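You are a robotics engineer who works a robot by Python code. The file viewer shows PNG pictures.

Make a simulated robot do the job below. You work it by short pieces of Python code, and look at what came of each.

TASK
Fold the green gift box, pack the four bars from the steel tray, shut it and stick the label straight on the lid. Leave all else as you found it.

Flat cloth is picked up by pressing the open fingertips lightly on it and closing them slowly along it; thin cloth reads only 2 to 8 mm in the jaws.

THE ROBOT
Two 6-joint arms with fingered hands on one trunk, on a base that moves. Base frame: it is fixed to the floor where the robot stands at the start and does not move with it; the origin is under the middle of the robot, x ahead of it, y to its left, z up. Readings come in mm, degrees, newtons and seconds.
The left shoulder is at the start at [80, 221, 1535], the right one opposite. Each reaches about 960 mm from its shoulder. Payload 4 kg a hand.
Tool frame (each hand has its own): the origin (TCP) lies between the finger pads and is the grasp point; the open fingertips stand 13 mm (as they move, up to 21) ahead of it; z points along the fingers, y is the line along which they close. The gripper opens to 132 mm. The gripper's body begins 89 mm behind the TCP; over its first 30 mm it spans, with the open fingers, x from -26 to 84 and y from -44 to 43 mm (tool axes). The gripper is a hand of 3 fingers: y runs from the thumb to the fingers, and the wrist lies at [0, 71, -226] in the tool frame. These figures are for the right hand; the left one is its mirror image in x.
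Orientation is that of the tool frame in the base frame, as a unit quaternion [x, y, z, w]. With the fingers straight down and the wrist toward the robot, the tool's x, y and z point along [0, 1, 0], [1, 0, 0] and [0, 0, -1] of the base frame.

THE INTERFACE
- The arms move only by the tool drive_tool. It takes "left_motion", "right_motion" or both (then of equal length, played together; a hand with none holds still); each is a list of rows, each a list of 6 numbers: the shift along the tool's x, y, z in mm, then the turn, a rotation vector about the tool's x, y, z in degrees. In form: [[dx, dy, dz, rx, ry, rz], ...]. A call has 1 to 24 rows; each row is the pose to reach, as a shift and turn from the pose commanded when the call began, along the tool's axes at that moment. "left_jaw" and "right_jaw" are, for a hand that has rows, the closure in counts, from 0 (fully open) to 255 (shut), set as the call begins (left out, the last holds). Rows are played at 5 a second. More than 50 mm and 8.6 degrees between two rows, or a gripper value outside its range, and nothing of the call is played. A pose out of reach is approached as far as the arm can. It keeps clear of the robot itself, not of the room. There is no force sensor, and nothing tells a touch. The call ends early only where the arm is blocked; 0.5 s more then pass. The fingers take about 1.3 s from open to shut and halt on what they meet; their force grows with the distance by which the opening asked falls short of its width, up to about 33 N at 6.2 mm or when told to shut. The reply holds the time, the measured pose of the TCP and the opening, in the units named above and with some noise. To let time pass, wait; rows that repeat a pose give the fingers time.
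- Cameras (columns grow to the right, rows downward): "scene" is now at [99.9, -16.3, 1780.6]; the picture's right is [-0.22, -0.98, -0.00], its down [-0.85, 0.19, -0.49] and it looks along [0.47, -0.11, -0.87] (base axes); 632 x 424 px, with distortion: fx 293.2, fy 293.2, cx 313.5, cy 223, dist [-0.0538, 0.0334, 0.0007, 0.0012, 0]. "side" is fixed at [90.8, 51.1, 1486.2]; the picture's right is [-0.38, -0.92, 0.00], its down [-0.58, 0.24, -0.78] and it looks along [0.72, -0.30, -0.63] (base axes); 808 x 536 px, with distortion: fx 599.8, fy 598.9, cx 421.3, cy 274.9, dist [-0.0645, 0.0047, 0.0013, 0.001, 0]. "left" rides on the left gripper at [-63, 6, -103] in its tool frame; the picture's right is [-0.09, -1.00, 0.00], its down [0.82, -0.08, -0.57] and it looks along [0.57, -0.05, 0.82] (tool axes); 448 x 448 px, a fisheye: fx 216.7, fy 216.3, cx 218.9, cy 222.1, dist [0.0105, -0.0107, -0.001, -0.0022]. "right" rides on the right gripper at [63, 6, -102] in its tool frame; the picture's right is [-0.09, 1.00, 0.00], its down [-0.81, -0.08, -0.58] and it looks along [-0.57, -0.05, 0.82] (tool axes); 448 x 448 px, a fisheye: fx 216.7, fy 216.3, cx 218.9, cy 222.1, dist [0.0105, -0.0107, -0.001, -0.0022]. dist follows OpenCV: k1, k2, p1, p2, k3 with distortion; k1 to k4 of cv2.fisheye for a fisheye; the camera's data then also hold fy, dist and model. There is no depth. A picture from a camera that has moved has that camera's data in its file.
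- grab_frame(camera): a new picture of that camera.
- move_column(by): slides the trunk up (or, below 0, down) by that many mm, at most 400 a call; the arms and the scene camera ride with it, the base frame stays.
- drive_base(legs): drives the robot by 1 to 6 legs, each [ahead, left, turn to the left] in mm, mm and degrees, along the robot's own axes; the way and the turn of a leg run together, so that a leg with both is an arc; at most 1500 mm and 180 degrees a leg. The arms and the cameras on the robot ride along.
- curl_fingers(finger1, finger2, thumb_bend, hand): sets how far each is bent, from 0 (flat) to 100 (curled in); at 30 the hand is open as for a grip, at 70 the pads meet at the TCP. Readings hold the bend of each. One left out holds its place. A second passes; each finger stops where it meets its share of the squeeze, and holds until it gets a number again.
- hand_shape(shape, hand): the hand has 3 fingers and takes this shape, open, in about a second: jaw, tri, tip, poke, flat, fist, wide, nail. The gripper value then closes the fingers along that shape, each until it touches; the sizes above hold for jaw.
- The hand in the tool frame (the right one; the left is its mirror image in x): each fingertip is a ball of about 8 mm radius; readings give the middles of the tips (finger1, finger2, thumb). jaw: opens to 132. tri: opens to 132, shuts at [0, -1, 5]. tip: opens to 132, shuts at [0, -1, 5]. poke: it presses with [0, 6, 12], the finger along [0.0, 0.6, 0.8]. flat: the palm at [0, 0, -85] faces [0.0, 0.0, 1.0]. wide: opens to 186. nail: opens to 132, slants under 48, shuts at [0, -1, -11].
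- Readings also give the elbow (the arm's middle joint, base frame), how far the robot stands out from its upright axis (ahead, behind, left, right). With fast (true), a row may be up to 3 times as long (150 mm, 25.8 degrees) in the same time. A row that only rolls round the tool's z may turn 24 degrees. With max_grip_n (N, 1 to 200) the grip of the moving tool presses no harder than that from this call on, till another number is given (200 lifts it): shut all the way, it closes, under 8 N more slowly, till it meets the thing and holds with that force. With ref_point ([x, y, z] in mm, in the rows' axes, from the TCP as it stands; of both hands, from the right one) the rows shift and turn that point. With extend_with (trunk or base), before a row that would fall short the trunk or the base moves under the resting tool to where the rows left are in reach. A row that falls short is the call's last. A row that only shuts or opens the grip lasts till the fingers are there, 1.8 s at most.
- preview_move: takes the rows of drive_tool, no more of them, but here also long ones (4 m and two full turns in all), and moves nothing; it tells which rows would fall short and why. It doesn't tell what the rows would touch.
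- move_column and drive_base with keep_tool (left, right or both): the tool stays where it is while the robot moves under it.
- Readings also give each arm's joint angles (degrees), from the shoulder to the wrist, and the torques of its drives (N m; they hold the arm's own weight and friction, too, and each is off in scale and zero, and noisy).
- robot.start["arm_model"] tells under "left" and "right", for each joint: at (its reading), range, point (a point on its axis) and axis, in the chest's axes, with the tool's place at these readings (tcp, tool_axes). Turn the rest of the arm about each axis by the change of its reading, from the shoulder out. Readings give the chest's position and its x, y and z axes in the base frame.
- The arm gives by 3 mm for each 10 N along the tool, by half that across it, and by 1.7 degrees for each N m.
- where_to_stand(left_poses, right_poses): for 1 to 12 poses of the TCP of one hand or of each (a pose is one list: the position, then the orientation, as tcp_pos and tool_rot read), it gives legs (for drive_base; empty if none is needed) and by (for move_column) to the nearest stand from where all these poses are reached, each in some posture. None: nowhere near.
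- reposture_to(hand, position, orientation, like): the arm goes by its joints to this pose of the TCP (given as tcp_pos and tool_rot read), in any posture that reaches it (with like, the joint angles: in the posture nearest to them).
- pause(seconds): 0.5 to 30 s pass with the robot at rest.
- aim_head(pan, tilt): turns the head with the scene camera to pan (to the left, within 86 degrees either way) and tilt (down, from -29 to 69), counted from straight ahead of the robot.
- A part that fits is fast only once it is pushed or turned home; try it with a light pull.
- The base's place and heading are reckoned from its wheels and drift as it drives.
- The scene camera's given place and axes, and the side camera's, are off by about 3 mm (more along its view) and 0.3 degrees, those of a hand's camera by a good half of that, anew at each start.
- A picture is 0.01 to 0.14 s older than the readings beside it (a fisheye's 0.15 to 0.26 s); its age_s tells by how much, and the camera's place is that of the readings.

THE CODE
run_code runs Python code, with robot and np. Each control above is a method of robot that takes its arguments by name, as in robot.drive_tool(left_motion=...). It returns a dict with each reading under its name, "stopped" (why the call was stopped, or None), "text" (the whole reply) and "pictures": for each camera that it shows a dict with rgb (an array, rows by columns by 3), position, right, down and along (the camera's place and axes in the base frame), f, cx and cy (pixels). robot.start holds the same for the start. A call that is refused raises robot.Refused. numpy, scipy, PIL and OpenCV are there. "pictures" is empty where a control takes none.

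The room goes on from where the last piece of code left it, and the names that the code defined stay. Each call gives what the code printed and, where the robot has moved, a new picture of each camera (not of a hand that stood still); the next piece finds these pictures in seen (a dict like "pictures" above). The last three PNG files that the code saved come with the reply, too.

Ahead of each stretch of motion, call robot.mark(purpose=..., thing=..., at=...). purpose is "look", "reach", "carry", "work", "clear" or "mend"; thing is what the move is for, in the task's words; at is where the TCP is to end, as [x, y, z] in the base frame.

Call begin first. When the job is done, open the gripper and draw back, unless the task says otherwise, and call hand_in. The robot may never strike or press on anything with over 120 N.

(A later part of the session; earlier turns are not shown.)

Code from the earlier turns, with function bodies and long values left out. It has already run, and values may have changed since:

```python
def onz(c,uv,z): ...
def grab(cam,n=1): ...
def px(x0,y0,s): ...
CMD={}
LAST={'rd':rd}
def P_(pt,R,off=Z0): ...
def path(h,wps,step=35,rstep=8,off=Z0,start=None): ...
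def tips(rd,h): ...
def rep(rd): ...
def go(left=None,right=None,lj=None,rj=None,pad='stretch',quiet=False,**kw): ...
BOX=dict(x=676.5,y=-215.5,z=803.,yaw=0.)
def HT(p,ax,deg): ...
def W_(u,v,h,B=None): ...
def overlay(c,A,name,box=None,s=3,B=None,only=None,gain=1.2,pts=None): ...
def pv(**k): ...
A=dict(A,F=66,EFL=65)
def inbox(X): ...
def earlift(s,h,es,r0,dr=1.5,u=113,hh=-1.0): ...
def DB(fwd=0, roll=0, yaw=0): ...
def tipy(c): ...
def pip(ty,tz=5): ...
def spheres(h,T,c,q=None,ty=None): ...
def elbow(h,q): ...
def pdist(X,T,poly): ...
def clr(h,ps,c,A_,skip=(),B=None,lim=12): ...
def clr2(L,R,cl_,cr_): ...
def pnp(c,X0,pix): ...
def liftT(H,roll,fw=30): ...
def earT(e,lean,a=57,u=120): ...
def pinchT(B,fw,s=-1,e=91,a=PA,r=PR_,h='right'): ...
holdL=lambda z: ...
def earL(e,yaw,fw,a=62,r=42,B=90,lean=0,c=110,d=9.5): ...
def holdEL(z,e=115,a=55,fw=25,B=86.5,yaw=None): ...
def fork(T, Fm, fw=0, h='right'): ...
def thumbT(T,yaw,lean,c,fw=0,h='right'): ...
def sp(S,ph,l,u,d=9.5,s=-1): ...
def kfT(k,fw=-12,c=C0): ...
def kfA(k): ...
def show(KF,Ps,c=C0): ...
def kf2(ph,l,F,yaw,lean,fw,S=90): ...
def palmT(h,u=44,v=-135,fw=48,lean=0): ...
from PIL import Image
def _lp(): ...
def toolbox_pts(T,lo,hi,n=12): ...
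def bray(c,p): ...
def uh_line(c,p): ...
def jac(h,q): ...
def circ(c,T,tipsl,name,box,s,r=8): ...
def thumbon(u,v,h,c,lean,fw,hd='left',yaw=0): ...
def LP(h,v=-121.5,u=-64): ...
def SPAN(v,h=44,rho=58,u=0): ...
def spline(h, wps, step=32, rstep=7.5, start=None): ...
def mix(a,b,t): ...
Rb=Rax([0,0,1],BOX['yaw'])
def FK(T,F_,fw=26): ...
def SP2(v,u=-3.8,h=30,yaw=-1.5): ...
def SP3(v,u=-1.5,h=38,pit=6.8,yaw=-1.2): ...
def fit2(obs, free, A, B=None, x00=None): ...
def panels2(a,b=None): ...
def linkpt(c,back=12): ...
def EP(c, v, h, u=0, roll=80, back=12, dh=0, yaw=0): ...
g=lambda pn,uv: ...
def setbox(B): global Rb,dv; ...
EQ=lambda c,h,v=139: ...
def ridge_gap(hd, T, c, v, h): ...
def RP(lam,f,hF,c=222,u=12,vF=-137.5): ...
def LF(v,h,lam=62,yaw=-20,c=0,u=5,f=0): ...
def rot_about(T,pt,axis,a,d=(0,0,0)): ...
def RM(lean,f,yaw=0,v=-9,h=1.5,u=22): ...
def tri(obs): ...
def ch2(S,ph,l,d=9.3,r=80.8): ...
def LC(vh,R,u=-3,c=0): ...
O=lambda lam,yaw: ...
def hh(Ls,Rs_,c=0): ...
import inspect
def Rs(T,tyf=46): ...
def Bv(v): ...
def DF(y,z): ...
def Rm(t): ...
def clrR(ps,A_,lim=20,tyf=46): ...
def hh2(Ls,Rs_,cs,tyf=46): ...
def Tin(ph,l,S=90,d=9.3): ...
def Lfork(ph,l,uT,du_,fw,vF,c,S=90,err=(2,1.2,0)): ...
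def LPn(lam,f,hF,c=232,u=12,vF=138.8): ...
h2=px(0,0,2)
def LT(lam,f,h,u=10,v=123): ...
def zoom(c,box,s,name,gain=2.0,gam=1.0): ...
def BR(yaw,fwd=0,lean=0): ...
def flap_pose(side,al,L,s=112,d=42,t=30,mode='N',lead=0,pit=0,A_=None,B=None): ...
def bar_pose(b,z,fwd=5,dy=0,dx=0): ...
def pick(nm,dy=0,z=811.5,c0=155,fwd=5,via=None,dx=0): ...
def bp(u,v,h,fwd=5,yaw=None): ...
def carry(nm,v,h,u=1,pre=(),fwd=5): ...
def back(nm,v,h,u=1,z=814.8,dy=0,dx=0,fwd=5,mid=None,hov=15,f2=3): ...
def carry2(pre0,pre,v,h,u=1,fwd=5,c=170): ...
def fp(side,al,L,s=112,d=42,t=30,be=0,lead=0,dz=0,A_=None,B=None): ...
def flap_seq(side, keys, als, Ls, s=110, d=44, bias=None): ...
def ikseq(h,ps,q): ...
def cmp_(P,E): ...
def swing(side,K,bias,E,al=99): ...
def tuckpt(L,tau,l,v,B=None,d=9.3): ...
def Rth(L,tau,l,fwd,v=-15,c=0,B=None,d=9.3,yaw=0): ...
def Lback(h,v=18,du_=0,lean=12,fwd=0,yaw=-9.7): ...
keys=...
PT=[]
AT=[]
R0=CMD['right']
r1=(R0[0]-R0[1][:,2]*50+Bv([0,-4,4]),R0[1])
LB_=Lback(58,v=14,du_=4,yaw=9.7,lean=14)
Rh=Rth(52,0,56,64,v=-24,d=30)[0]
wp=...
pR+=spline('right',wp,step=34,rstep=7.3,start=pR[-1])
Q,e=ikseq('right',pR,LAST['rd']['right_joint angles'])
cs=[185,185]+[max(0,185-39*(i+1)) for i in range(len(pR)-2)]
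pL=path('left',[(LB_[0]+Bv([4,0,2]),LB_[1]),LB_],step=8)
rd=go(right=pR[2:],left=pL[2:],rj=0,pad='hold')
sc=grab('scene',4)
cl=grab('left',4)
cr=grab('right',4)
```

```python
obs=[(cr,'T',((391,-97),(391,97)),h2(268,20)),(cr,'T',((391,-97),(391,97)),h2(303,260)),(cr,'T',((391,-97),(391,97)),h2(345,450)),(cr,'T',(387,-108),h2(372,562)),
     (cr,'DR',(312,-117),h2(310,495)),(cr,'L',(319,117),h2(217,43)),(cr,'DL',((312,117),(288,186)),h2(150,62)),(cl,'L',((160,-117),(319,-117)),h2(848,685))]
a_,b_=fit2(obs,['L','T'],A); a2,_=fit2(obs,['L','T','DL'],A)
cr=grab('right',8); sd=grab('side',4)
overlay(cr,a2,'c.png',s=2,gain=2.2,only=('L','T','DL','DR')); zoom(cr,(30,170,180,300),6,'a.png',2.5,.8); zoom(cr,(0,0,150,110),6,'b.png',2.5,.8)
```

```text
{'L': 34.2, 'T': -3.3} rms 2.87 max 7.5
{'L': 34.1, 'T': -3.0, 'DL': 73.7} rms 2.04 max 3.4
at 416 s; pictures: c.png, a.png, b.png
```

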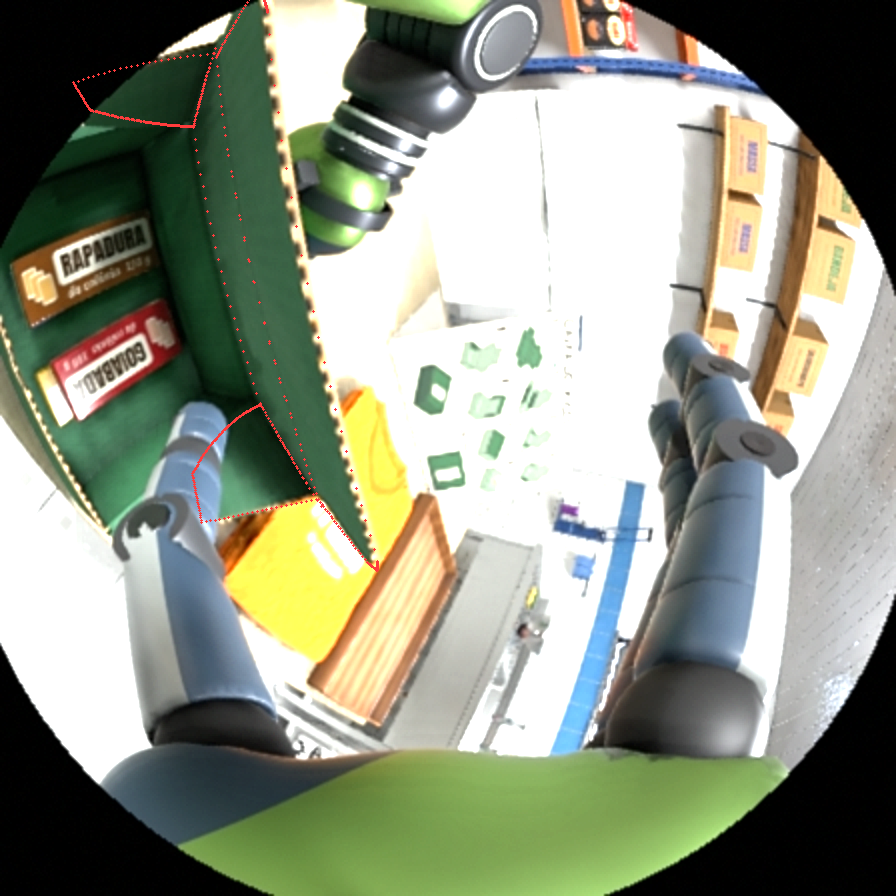

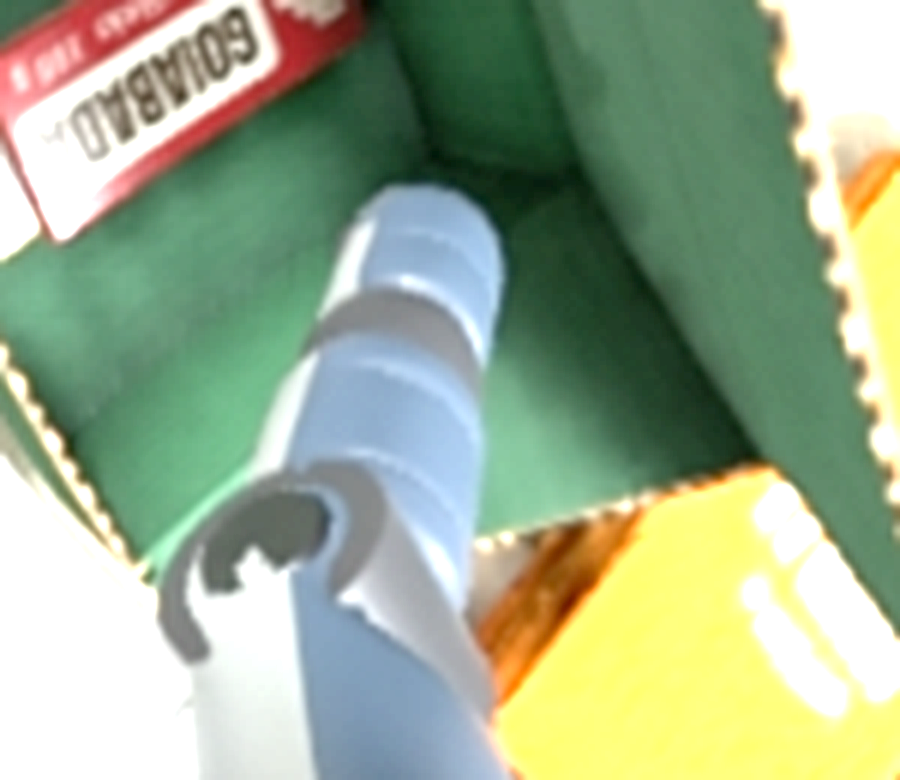

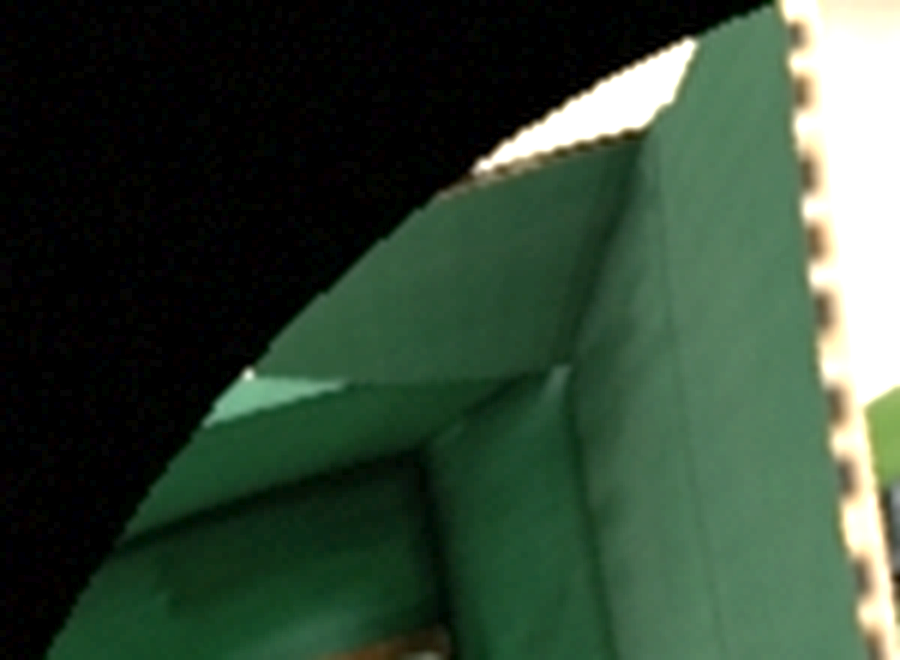

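```python
z6=px(0,0,6); a6=px(30,170,6)
obs=[(cr,'T',((391,-97),(391,97)),h2(268,20)),(cr,'T',((391,-97),(391,97)),h2(303,260)),(cr,'T',((391,-97),(391,97)),h2(345,450)),(cr,'T',(387,-108),h2(372,562)),
     (cr,'DR',(312,-117),a6(762,462)),(cr,'DR',((312,-117),(288,-186)),a6(500,540)),(cr,'DL',(312,117),z6(645,135)),(cr,'DL',((312,117),(288,186)),z6(450,190)),(cr,'DL',(162,117),z6(566,368)),(cr,'DR',(162,-117),a6(578,180)),
     (cr,'DL',((203,171),(229,186)),z6(262,376)),(cr,'DL',((181,152),(203,171)),z6(370,381)),(cl,'L',((160,-117),(319,-117)),h2(848,685))]
a2,b2=fit2(obs,['L','T','DL','DR','B'],A); a3,b3=fit2(obs,['L','T','DL','DR','B','y','x','yaw'],A)
ims=[]
for dl in(91,80):
    im=overlay(cr,dict(a2,DL=dl),'c.png',box=(0,0,150,110),s=6,gain=2.5,only=('DL','PL','IL','L')); ims.append(im)
Image.fromarray(np.vstack(ims)).save('c.png')
```

```text
{'L': 31.4, 'T': -1.0, 'DL': 81.3, 'DR': 90.7, 'B': 88.4} rms 2.57 max 5.5
{'L': 46.2, 'T': 0.5, 'DL': 84.4, 'DR': 84.6, 'B': 72.6, 'y': -262.2, 'x': 615.0, 'yaw': 6.7} rms 1.31 max 4.8
at 416 s; pictures: c.png
```

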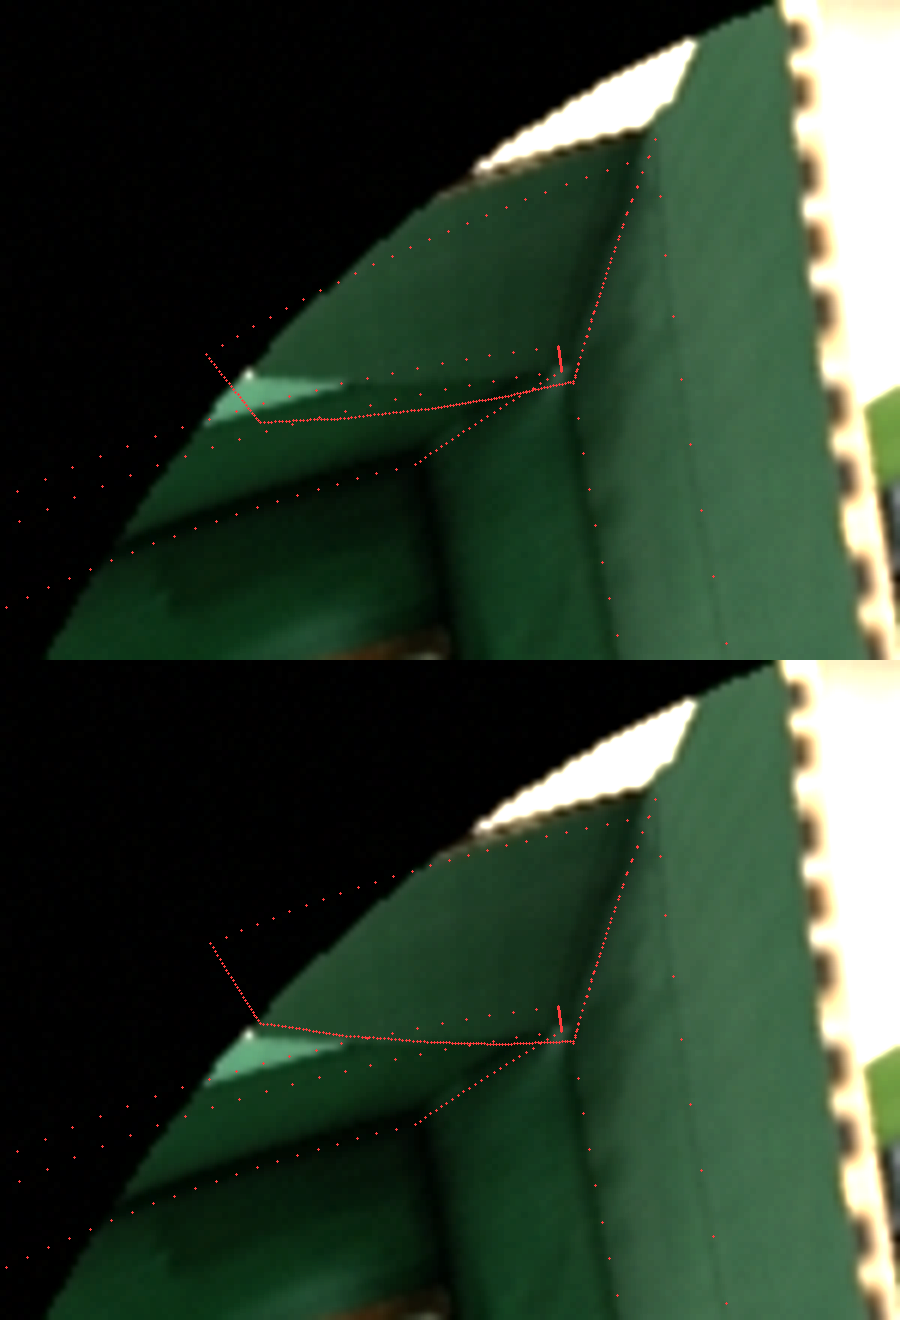

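```python
A.update(B=87,L=32.8,T=-1,DL=87,DR=87)
def Rfi(L,tau,l,fwd,v=-14,c=0,d=9.3):
    X,a=tuckpt(L,tau,l,v,None,d); return cmp_(P_(X,DB(fwd,0,0),[0,tipy(c),5]),np.array([0,-3,.5])),a
cT=50
keys=[(32.8,0,64,47,26),(32.8,0,64,44,11),(40,6,63,45,9.3),(48,12,61.5,46,9.3),(54,19,60,47,9.3),(55,32,58.3,48,9.3),(55,46,56.5,49,9.3),(55,60,54.7,50,9.3),(55,74,53,51,9.3),(55,88,51,52,9.3),(55.5,100,49.5,53,9.3),(58,107,48.3,54,9.3),(63,107,47.6,55,9.3),(68,107,47,56,9.3),(72,107,46.4,56,9.3)]
PT=[];AT=[]
for L,tau,l,f,d in keys:
    P,a=Rfi(L,tau,l,f,c=cT,d=d); PT.append(P); AT.append(a); print(L,tau,np.round(inbox(P[0]+np.array([[0,tipy(cT),5],[0,-tipy(cT),5]])@P[1].T))[:,[0,2]].tolist(),end=' ')
p0=path('right',[PT[0]],step=25,rstep=6); print(len(p0))
Q,e=ikseq('right',p0+PT,LAST['rd']['right_joint angles']); print(e,Q.min(0).round(),Q.max(0).round()); clr('right',p0,[0,25]+[cT]*(len(p0)-2),A,lim=25); clr('right',PT,cT,AT,lim=25); clr2([CMD['left']],p0+PT,150,cT)
overlay(cr,A,'c.png',s=2,gain=1.5,only=('L','T','DL','DR','F'))
```

```text
32.8 0 [[-3.0, 285.0], [-86.0, 196.0]] 32.8 0 [[-16.0, 277.0], [-104.0, 193.0]] 40 6 [[-46.0, 258.0], [-133.0, 171.0]] 48 12 [[-73.0, 232.0], [-158.0, 144.0]] 54 19 [[-91.0, 208.0], [-175.0, 118.0]] 55 32 [[-97.0, 192.0], [-179.0, 101.0]] 55 46 [[-97.0, 178.0], [-177.0, 85.0]] 55 60 [[-94.0, 164.0], [-173.0, 71.0]] 55 74 [[-88.0, 153.0], [-165.0, 58.0]] 55 88 [[-80.0, 143.0], [-155.0, 47.0]] 55.5 100 [[-72.0, 136.0], [-145.0, 38.0]] 58 107 [[-69.0, 127.0], [-140.0, 28.0]] 63 107 [[-72.0, 114.0], [-142.0, 14.0]] 68 107 [[-74.0, 100.0], [-143.0, -1.0]] 72 107 [[-75.0, 90.0], [-144.0, -12.0]] 3
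24.453464054611732 [ -38.  -26.    0.  112.   -8. -115.   18.] [-28.  -6.   0. 139.  -2. -73.  32.]
right clear {'T': (13.2, 2, 'f11')}
right clear {'T': (-0.3, 8, 'f10'), 'table': (-17.5, 14, 'th0'), 'F': (4.6, 14, 'f10')}
hands (96.7, 3, 'arm', 'cam')
at 416 s; pictures: c.png
```

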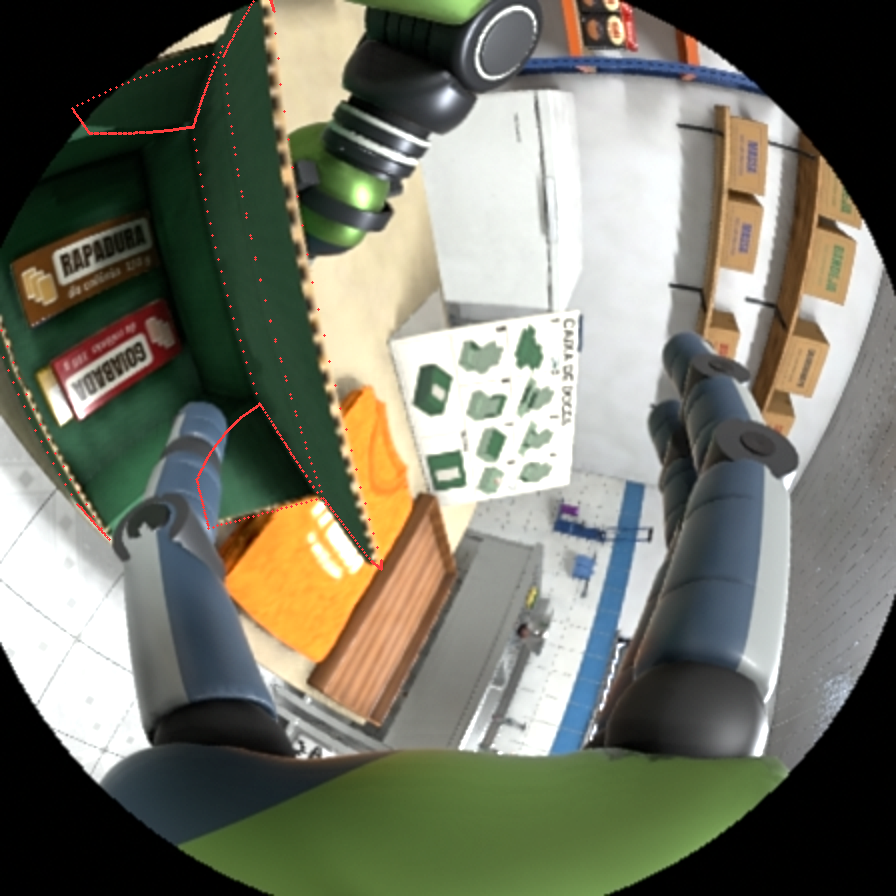

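```python
A.update(L=33.3)
keys=[(33.3,0,65,58,26),(33.3,0,65,55,11),(40,6,63.5,55,9.3),(48,12,61.7,54,9.3),(54,19,60,54,9.3),(55,32,58,54,9.3),(55,46,56,54,9.3),(55,60,54,54,9.3),(55,74,52.2,54,9.3),(55,88,50.3,55,9.3),(55.5,100,48.7,55,9.3),(58,107,47.4,56,9.3),(63,107,46.7,56,9.3),(67,107,46.2,56,9.3),(71,107,45.6,56,9.3)]
PT=[];AT=[]
for L,tau,l,f,d in keys:
    P,a=Rfi(L,tau,l,f,c=cT,d=d); PT.append(P); AT.append(a)
p1=path('right',[(PT[0][0],PT[0][1],26),(PT[1][0],PT[1][1],16)]+[(P[0],P[1],20) for P in PT[2:8]],rstep=6)
Q,e=ikseq('right',p1+PT[8:],LAST['rd']['right_joint angles']); print(len(p1),e,Q.min(0).round(),Q.max(0).round()); clr('right',p1[:3],[0,25,cT],A,lim=25)
if e<1:
    robot.mark(purpose='work',thing='tuck flap of the lid: fold it in',at=[float(x) for x in PT[-1][0]])
    rd=go(right=p1,rj=cT,max_grip_n=25)
    A.update(L=55,T=60); print(np.round(inbox(tips(rd,'right')),1))
    sc=grab('scene',4); cl=grab('left',4); cr=grab('right',4)
    overlay(sc,A,'a.png',box=(190,140,370,290),s=5); overlay(cl,A,'b.png',s=2,gain=1.3); overlay(cr,A,'c.png',s=2,gain=1.5)
```

```text
15 1.882772497691761e-12 [ -40.  -28.    0.  113.   -9. -110.   18.] [-29.  -7.   0. 139.  -6. -74.  32.]
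right clear {}
t 419.1 stopped None chest [131.1, -214.4, 1440.9]
left tcp [ 740.1 -238.9  864.4] err [ 3.2  0.7 -0.5] aerr [-0.   0.1 -0.4] w 53.7 q [-12.5, 28.0, 0.0, 58.4, 54.1, -80.3, 92.5]
   tips [[753.8, -207.2, 850.9], [730.0, -206.3, 850.8], [738.2, -274.8, 869.3]] local [[-11.7, 34.8, 5.2], [12.1, 34.3, 5.5], [-0.3, -36.1, 4.0]] tq [1.49, 14.26, -0.63, 9.43, 0.93, -0.17, 0.25]
right tcp [ 504.6 -292.2  920.5] err [-1.  -2.6  0.3] aerr [ 0.  -0.4  0.1] w 106.7 q [-39.9, -28.1, 0.0, 127.4, -7.8, -87.1, 32.5]
   tips [[543.1, -276.1, 966.6], [545.1, -299.4, 967.4], [471.9, -295.9, 867.8]] local [[11.6, 60.8, 5.7], [-11.8, 61.1, 4.7], [0.1, -62.0, 4.0]] tq [-0.31, 1.33, -0.54, 5.31, 0.09, 0.02, -0.14]
[[ -94.5   -1.8  164.6]
 [ -95.2  -25.2  165.4]
 [-167.5  -13.4   65.8]]
at 419 s; pictures: scene, right, side, a.png, b.png, c.png
```

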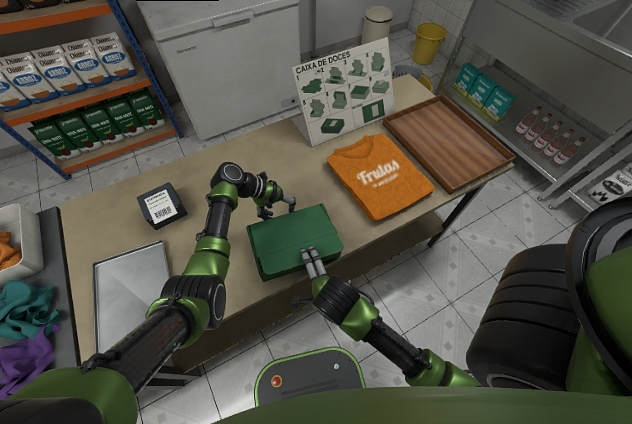

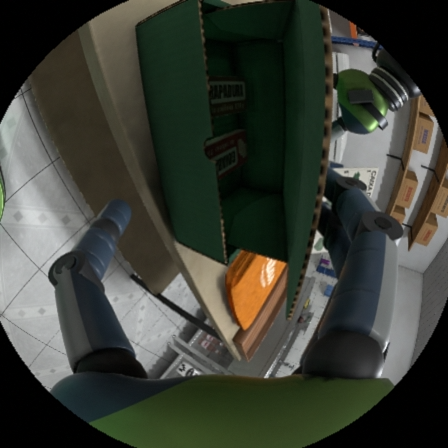

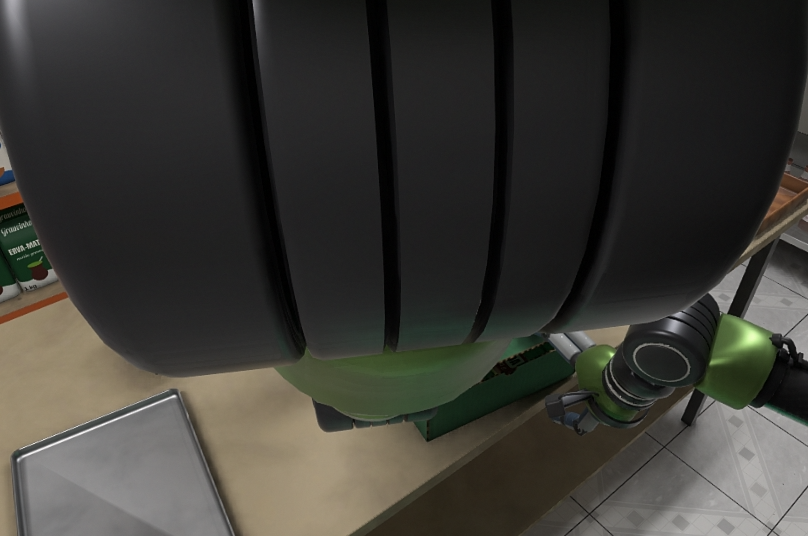

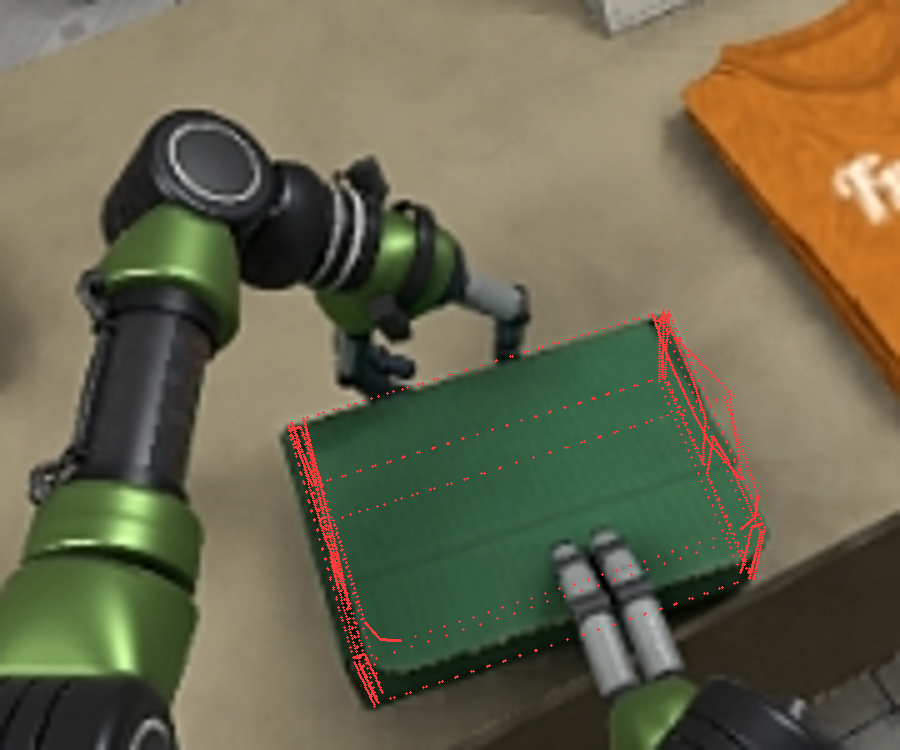

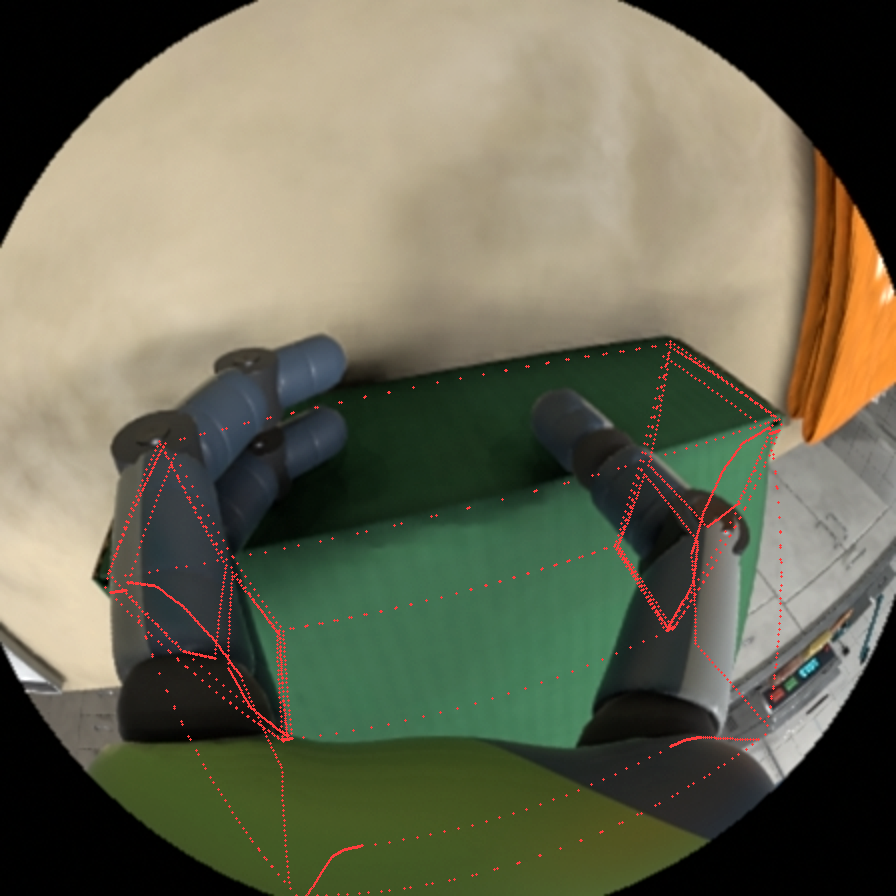

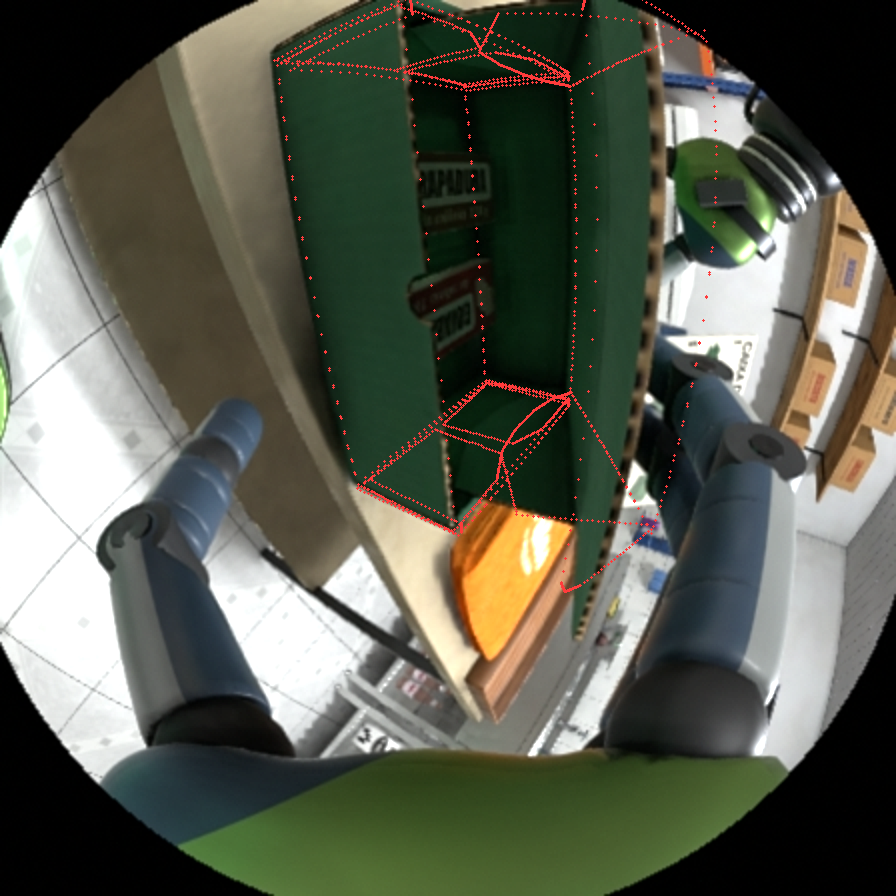

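```python
obs=[(cr,'T',((391,-97),(391,97)),h2(652,60)),(cr,'T',((391,-97),(391,97)),h2(655,220)),(cr,'T',((391,-97),(391,97)),h2(625,465)),(cr,'T',(389,-104),h2(580,638)),
     (cr,'DR',(312,-117),h2(573,527)),(cr,'DR',((312,-117),(288,-186)),h2(497,503)),(cl,'L',((160,-117),(319,-117)),h2(738,650)),(cr,'L',((319,-117),(319,117)),h2(598,250))]
a2,b2=fit2(obs[:-1],['L','T'],dict(A,L=68,T=15)); 
overlay(cr,a2,'c.png',s=2,gain=1.8,only=('L','T','DL','DR','F')); overlay(sc,a2,'a.png',box=(190,140,370,290),s=5)
print(np.round(inbox(tuckpt(a2['L'],a2['T'],40,0)[0])),np.round(inbox(tuckpt(a2['L'],a2['T'],0,0,d=0)[0])),np.round(inbox(tuckpt(a2['L'],a2['T'],72,0,d=0)[0])))
# table edge from the right camera
for q_ in((178,45),(230,230),(300,400),(400,570),(481,718)): print(np.round(inbox(onz(cr,h2(*q_),801))))
```

```text
{'L': 70.1, 'T': 0.5} rms 1.18 max 2.6
[[-95.   0. 164.]] [[-61.   0. 141.]] [[-128.    0.  168.]]
[[-132.  140.   -1.]]
[[-119.   45.   -1.]]
[[-104.  -50.   -1.]]
[[ -62. -236.   -1.]]
[[  50. -897.   -1.]]
at 419 s; pictures: c.png, a.png
```

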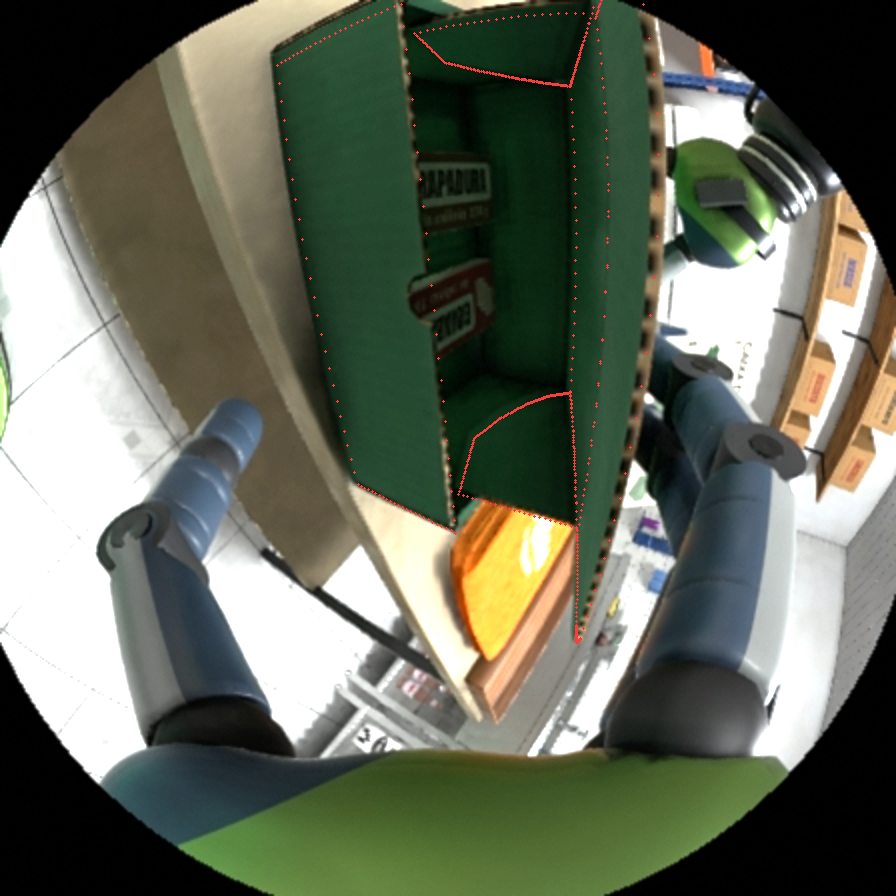

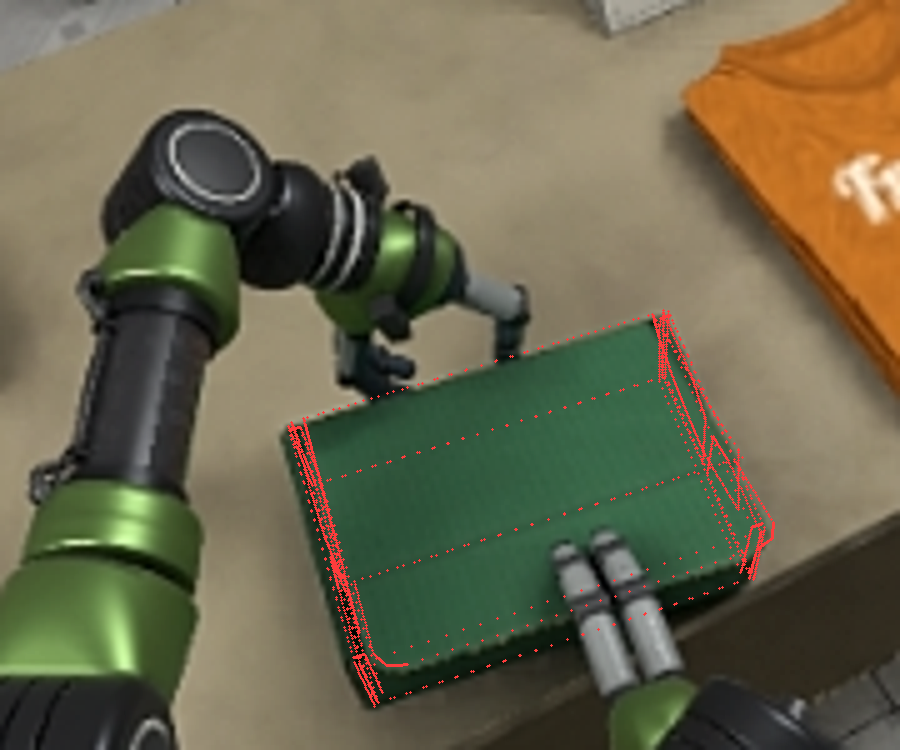

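```python
A.update(L=70,T=0.5)
ER2=np.array([-.5,-2.8,.3])
def Rpin(L,tau,fwd,l=55,v=-14):
    X,a=tuckpt(L,tau,l,v,None,0); return cmp_(P_(X,DB(fwd,0,0),[0,-.5,4.5]),ER2),a
keys=[(70,0,60),(63,0,73),(56,3,86),(51,20,96),(48,40,104),(46,60,109),(45,80,112),(45,95,114),(45,107,115)]
PP_=[];AP=[]
for k in keys:
    P,a=Rpin(*k); PP_.append(P); AP.append(a)
Q,e=ikseq('right',PP_,LAST['rd']['right_joint angles']); print(e); print(np.round(Q).astype(int)); clr('right',PP_,245,AP,lim=30)
for P in PP_[::2]: print(np.round(P[0]+P[1]@[0,71,-226]),end=' ')
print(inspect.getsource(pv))
pp=path('right',PP_); print(len(pp)); pv(right=pp)
```

```text
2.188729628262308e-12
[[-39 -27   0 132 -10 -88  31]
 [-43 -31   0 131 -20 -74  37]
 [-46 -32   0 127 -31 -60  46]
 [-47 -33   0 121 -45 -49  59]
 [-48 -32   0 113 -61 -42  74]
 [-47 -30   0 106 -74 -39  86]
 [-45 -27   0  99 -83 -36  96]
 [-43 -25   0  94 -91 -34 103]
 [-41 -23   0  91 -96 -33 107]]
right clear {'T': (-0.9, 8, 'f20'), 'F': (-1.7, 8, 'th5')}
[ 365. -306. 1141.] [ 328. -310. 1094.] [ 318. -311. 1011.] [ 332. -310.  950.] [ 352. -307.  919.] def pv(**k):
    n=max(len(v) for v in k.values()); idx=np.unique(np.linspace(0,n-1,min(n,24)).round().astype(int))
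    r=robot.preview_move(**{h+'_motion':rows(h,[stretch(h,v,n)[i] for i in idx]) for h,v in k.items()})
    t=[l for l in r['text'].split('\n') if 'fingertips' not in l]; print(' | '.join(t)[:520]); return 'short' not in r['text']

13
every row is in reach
at 419 s; pictures: scene, side
```

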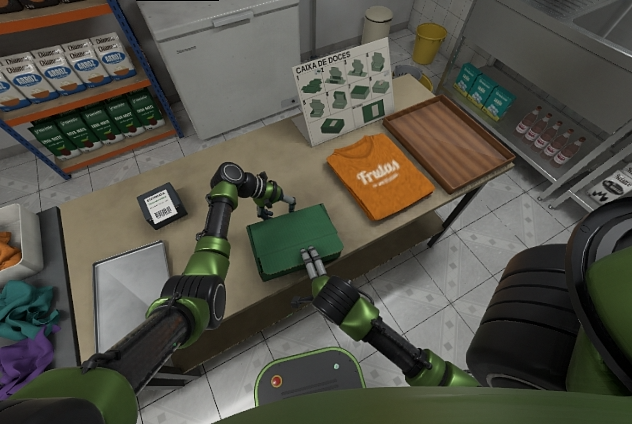

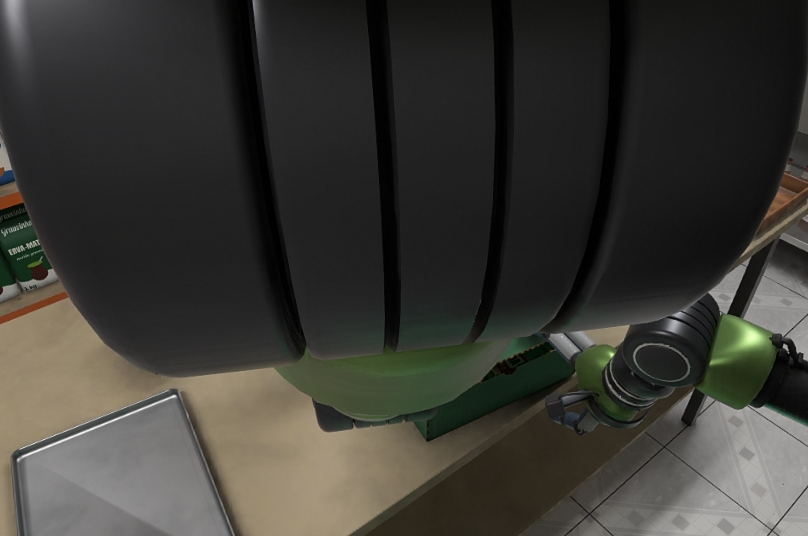

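```python
keys=[(60,0,79),(55,4,88),(50,20,97),(47,40,103),(44,60,107),(43,80,109),(42,95,110),(42,106,110)]
PP_=[];AP=[]
for k in keys:
    P,a=Rpin(*k); PP_.append(P); AP.append(a)
clr('right',PP_,245,AP,lim=30)
P0=CMD['right']; P1=PP_[0]; F0=P0[0]+P0[1]@[0,tipy(50),5]; F1=P1[0]+P1[1]@[0,9,5]; pc=[]; cs=[]
for t in(.2,.4,.6,.8,1):
    c=50+(250-50)*t; cs.append(c); pc.append(P_(F0+(F1-F0)*t,mix(P0,P1,t),[0,tipy(c),5]))
    print(np.round(inbox(pc[-1][0]+np.array([[0,tipy(c),5],[0,-tipy(c),5]])@pc[-1][1].T))[:,[0,2]].tolist(),end=' ')
print(ikseq('right',pc+PP_,LAST['rd']['right_joint angles'])[1])
robot.mark(purpose='mend',thing='tuck flap of the lid: pinch it, since it did not crease under a push',at=[float(x) for x in P1[0]])
rd=go(right=pc,rj=255,max_grip_n=30)
print(np.round(inbox(tips(rd,'right')),1))
A.update(L=60,T=0); cr=grab('right',4); overlay(cr,A,'c.png',s=2,gain=1.8,only=('L','T','DL','DR','F'))
```

```text
right clear {'T': (-1.0, 7, 'f20'), 'F': (9.3, 7, 'th5')}
[[-93.0, 173.0], [-145.0, 86.0]] [[-93.0, 181.0], [-128.0, 108.0]] [[-92.0, 188.0], [-114.0, 132.0]] [[-92.0, 196.0], [-102.0, 159.0]] [[-91.0, 204.0], [-95.0, 186.0]] 2.149154251978239e-12
t 421.7 stopped None chest [131.3, -214.5, 1440.9]
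left tcp [ 740.2 -238.9  864.4] err [ 3.3  0.7 -0.5] aerr [-0.   0.1 -0.4] w 53.7 q [-12.5, 28.0, 0.0, 58.4, 54.1, -80.4, 92.5]
   tips [[753.9, -207.2, 850.9], [730.1, -206.3, 850.8], [738.3, -274.8, 869.3]] local [[-11.7, 34.8, 5.2], [12.1, 34.3, 5.5], [-0.3, -36.1, 4.0]] tq [1.55, 14.31, -0.52, 9.33, 0.95, -0.13, 0.24]
right tcp [ 540.4 -288.2  999.1] err [-0.4 -2.3  0.9] aerr [0.3 0.5 0.2] w 73.4 q [-45.1, -32.6, 0.0, 130.3, -24.6, -67.3, 41.6]
   tips [[556.6, -275.0, 1057.6], [558.9, -297.4, 1059.7], [538.7, -288.0, 970.2]] local [[11.6, 60.8, 5.7], [-10.9, 62.9, 4.9], [0.2, -28.7, 4.1]] tq [-0.73, 0.08, -0.35, 6.58, -0.41, 0.59, -0.1]
[[ -81.    -2.3  255.6]
 [ -81.3  -24.8  257.7]
 [-100.2  -13.1  168.2]]
at 424 s; pictures: scene, right, side, c.png
```

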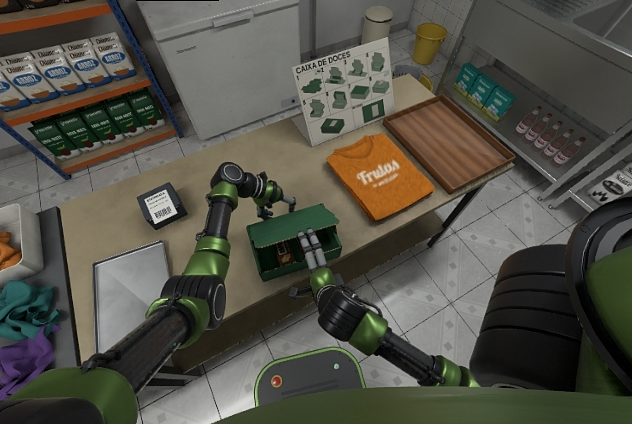

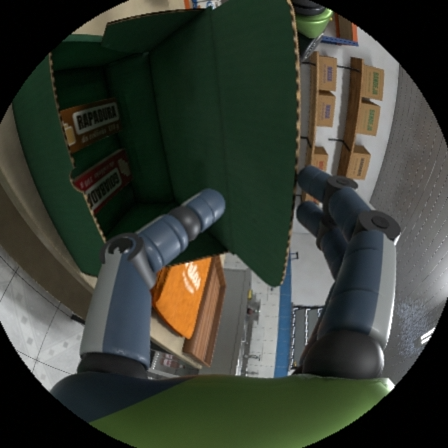

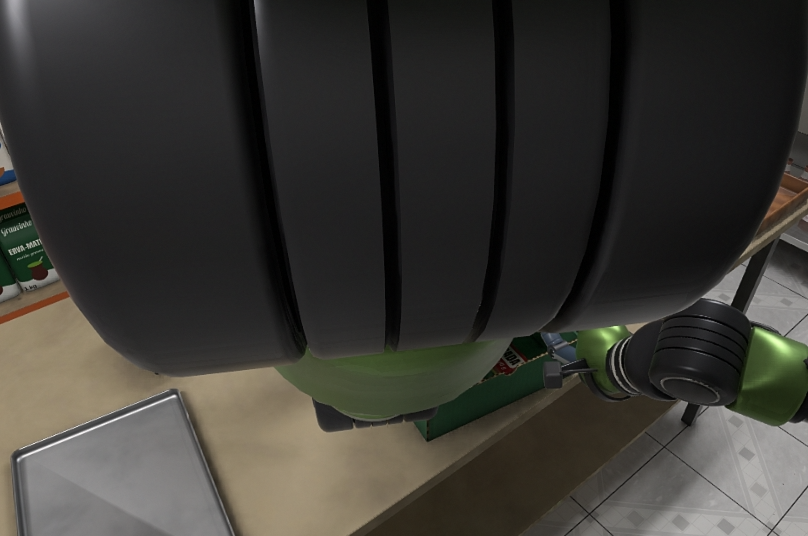

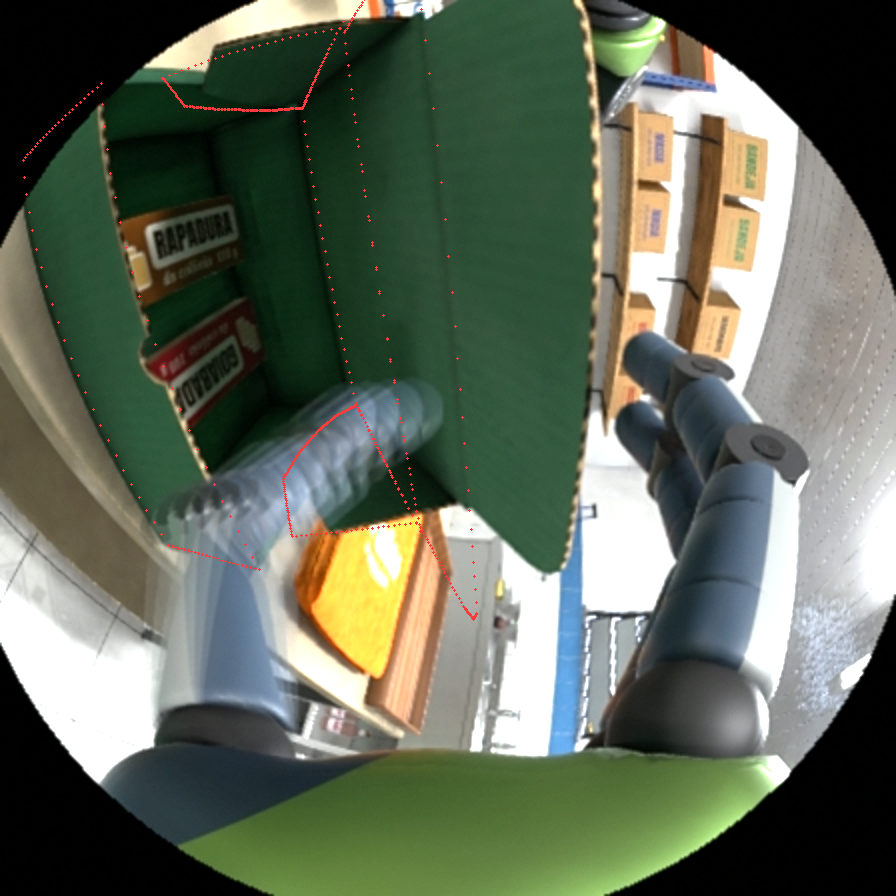

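```python
r=robot.grab_frame(camera='right'); print([k for k in r.keys()]); print(r['text'][:1500])
cr=grab('right',3); overlay(cr,dict(A,L=48),'c.png',s=2,gain=1.8,only=('L','T','DL','DR','F'))
```

```text
['stopped', 'text', 'taken', 'pictures']
taken
at 427 s; pictures: c.png
```

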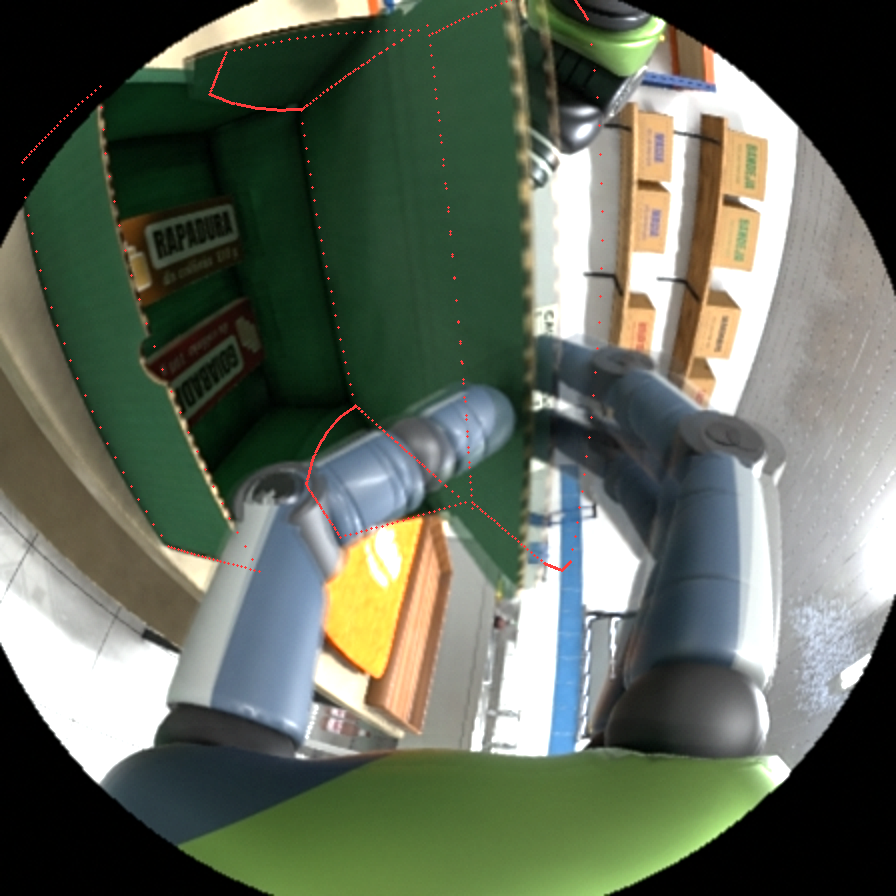

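```python
rd=robot.pause(seconds=0.5); LAST['rd']=rd; rep(rd); print(np.round(inbox(tips(rd,'right')),1), rd['right_bend'])
cr=grab('right',4); overlay(cr,dict(A,L=54),'c.png',s=2,gain=1.8,only=('L','T','DL','DR','F'))
```

```text
t 427.6 stopped None chest [131.3, -214.5, 1440.9]
left tcp [ 740.3 -238.9  864.4] err [ 3.4  0.7 -0.5] aerr [-0.   0.1 -0.4] w 53.7 q [-12.5, 28.0, 0.0, 58.4, 54.1, -80.4, 92.5]
   tips [[754.0, -207.2, 850.9], [730.2, -206.3, 850.8], [738.4, -274.8, 869.3]] local [[-11.7, 34.8, 5.2], [12.1, 34.3, 5.5], [-0.3, -36.1, 4.0]] tq [1.42, 14.4, -0.66, 9.28, 0.94, -0.16, 0.24]
right tcp [ 538.8 -287.1  998.5] err [-2.  -1.2  0.3] aerr [ 0.3  0.2 -0. ] w 14.0 q [-45.4, -32.5, 0.0, 130.4, -24.7, -67.5, 41.9]
   tips [[547.1, -274.0, 1023.9], [549.3, -297.9, 1025.1], [537.3, -287.1, 1012.5]] local [[12.2, 26.7, 4.6], [-11.8, 28.0, 3.9], [0.3, 13.4, -4.2]] tq [-1.19, -0.55, -0.68, 6.02, -0.37, 0.3, -0.05]
[[ -90.3   -0.2  221.9]
 [ -90.8  -24.2  223.1]
 [-101.5  -12.   210.5]] [59.0, 58.0, 71.0]
at 428 s; pictures: scene, right, side, c.png
```

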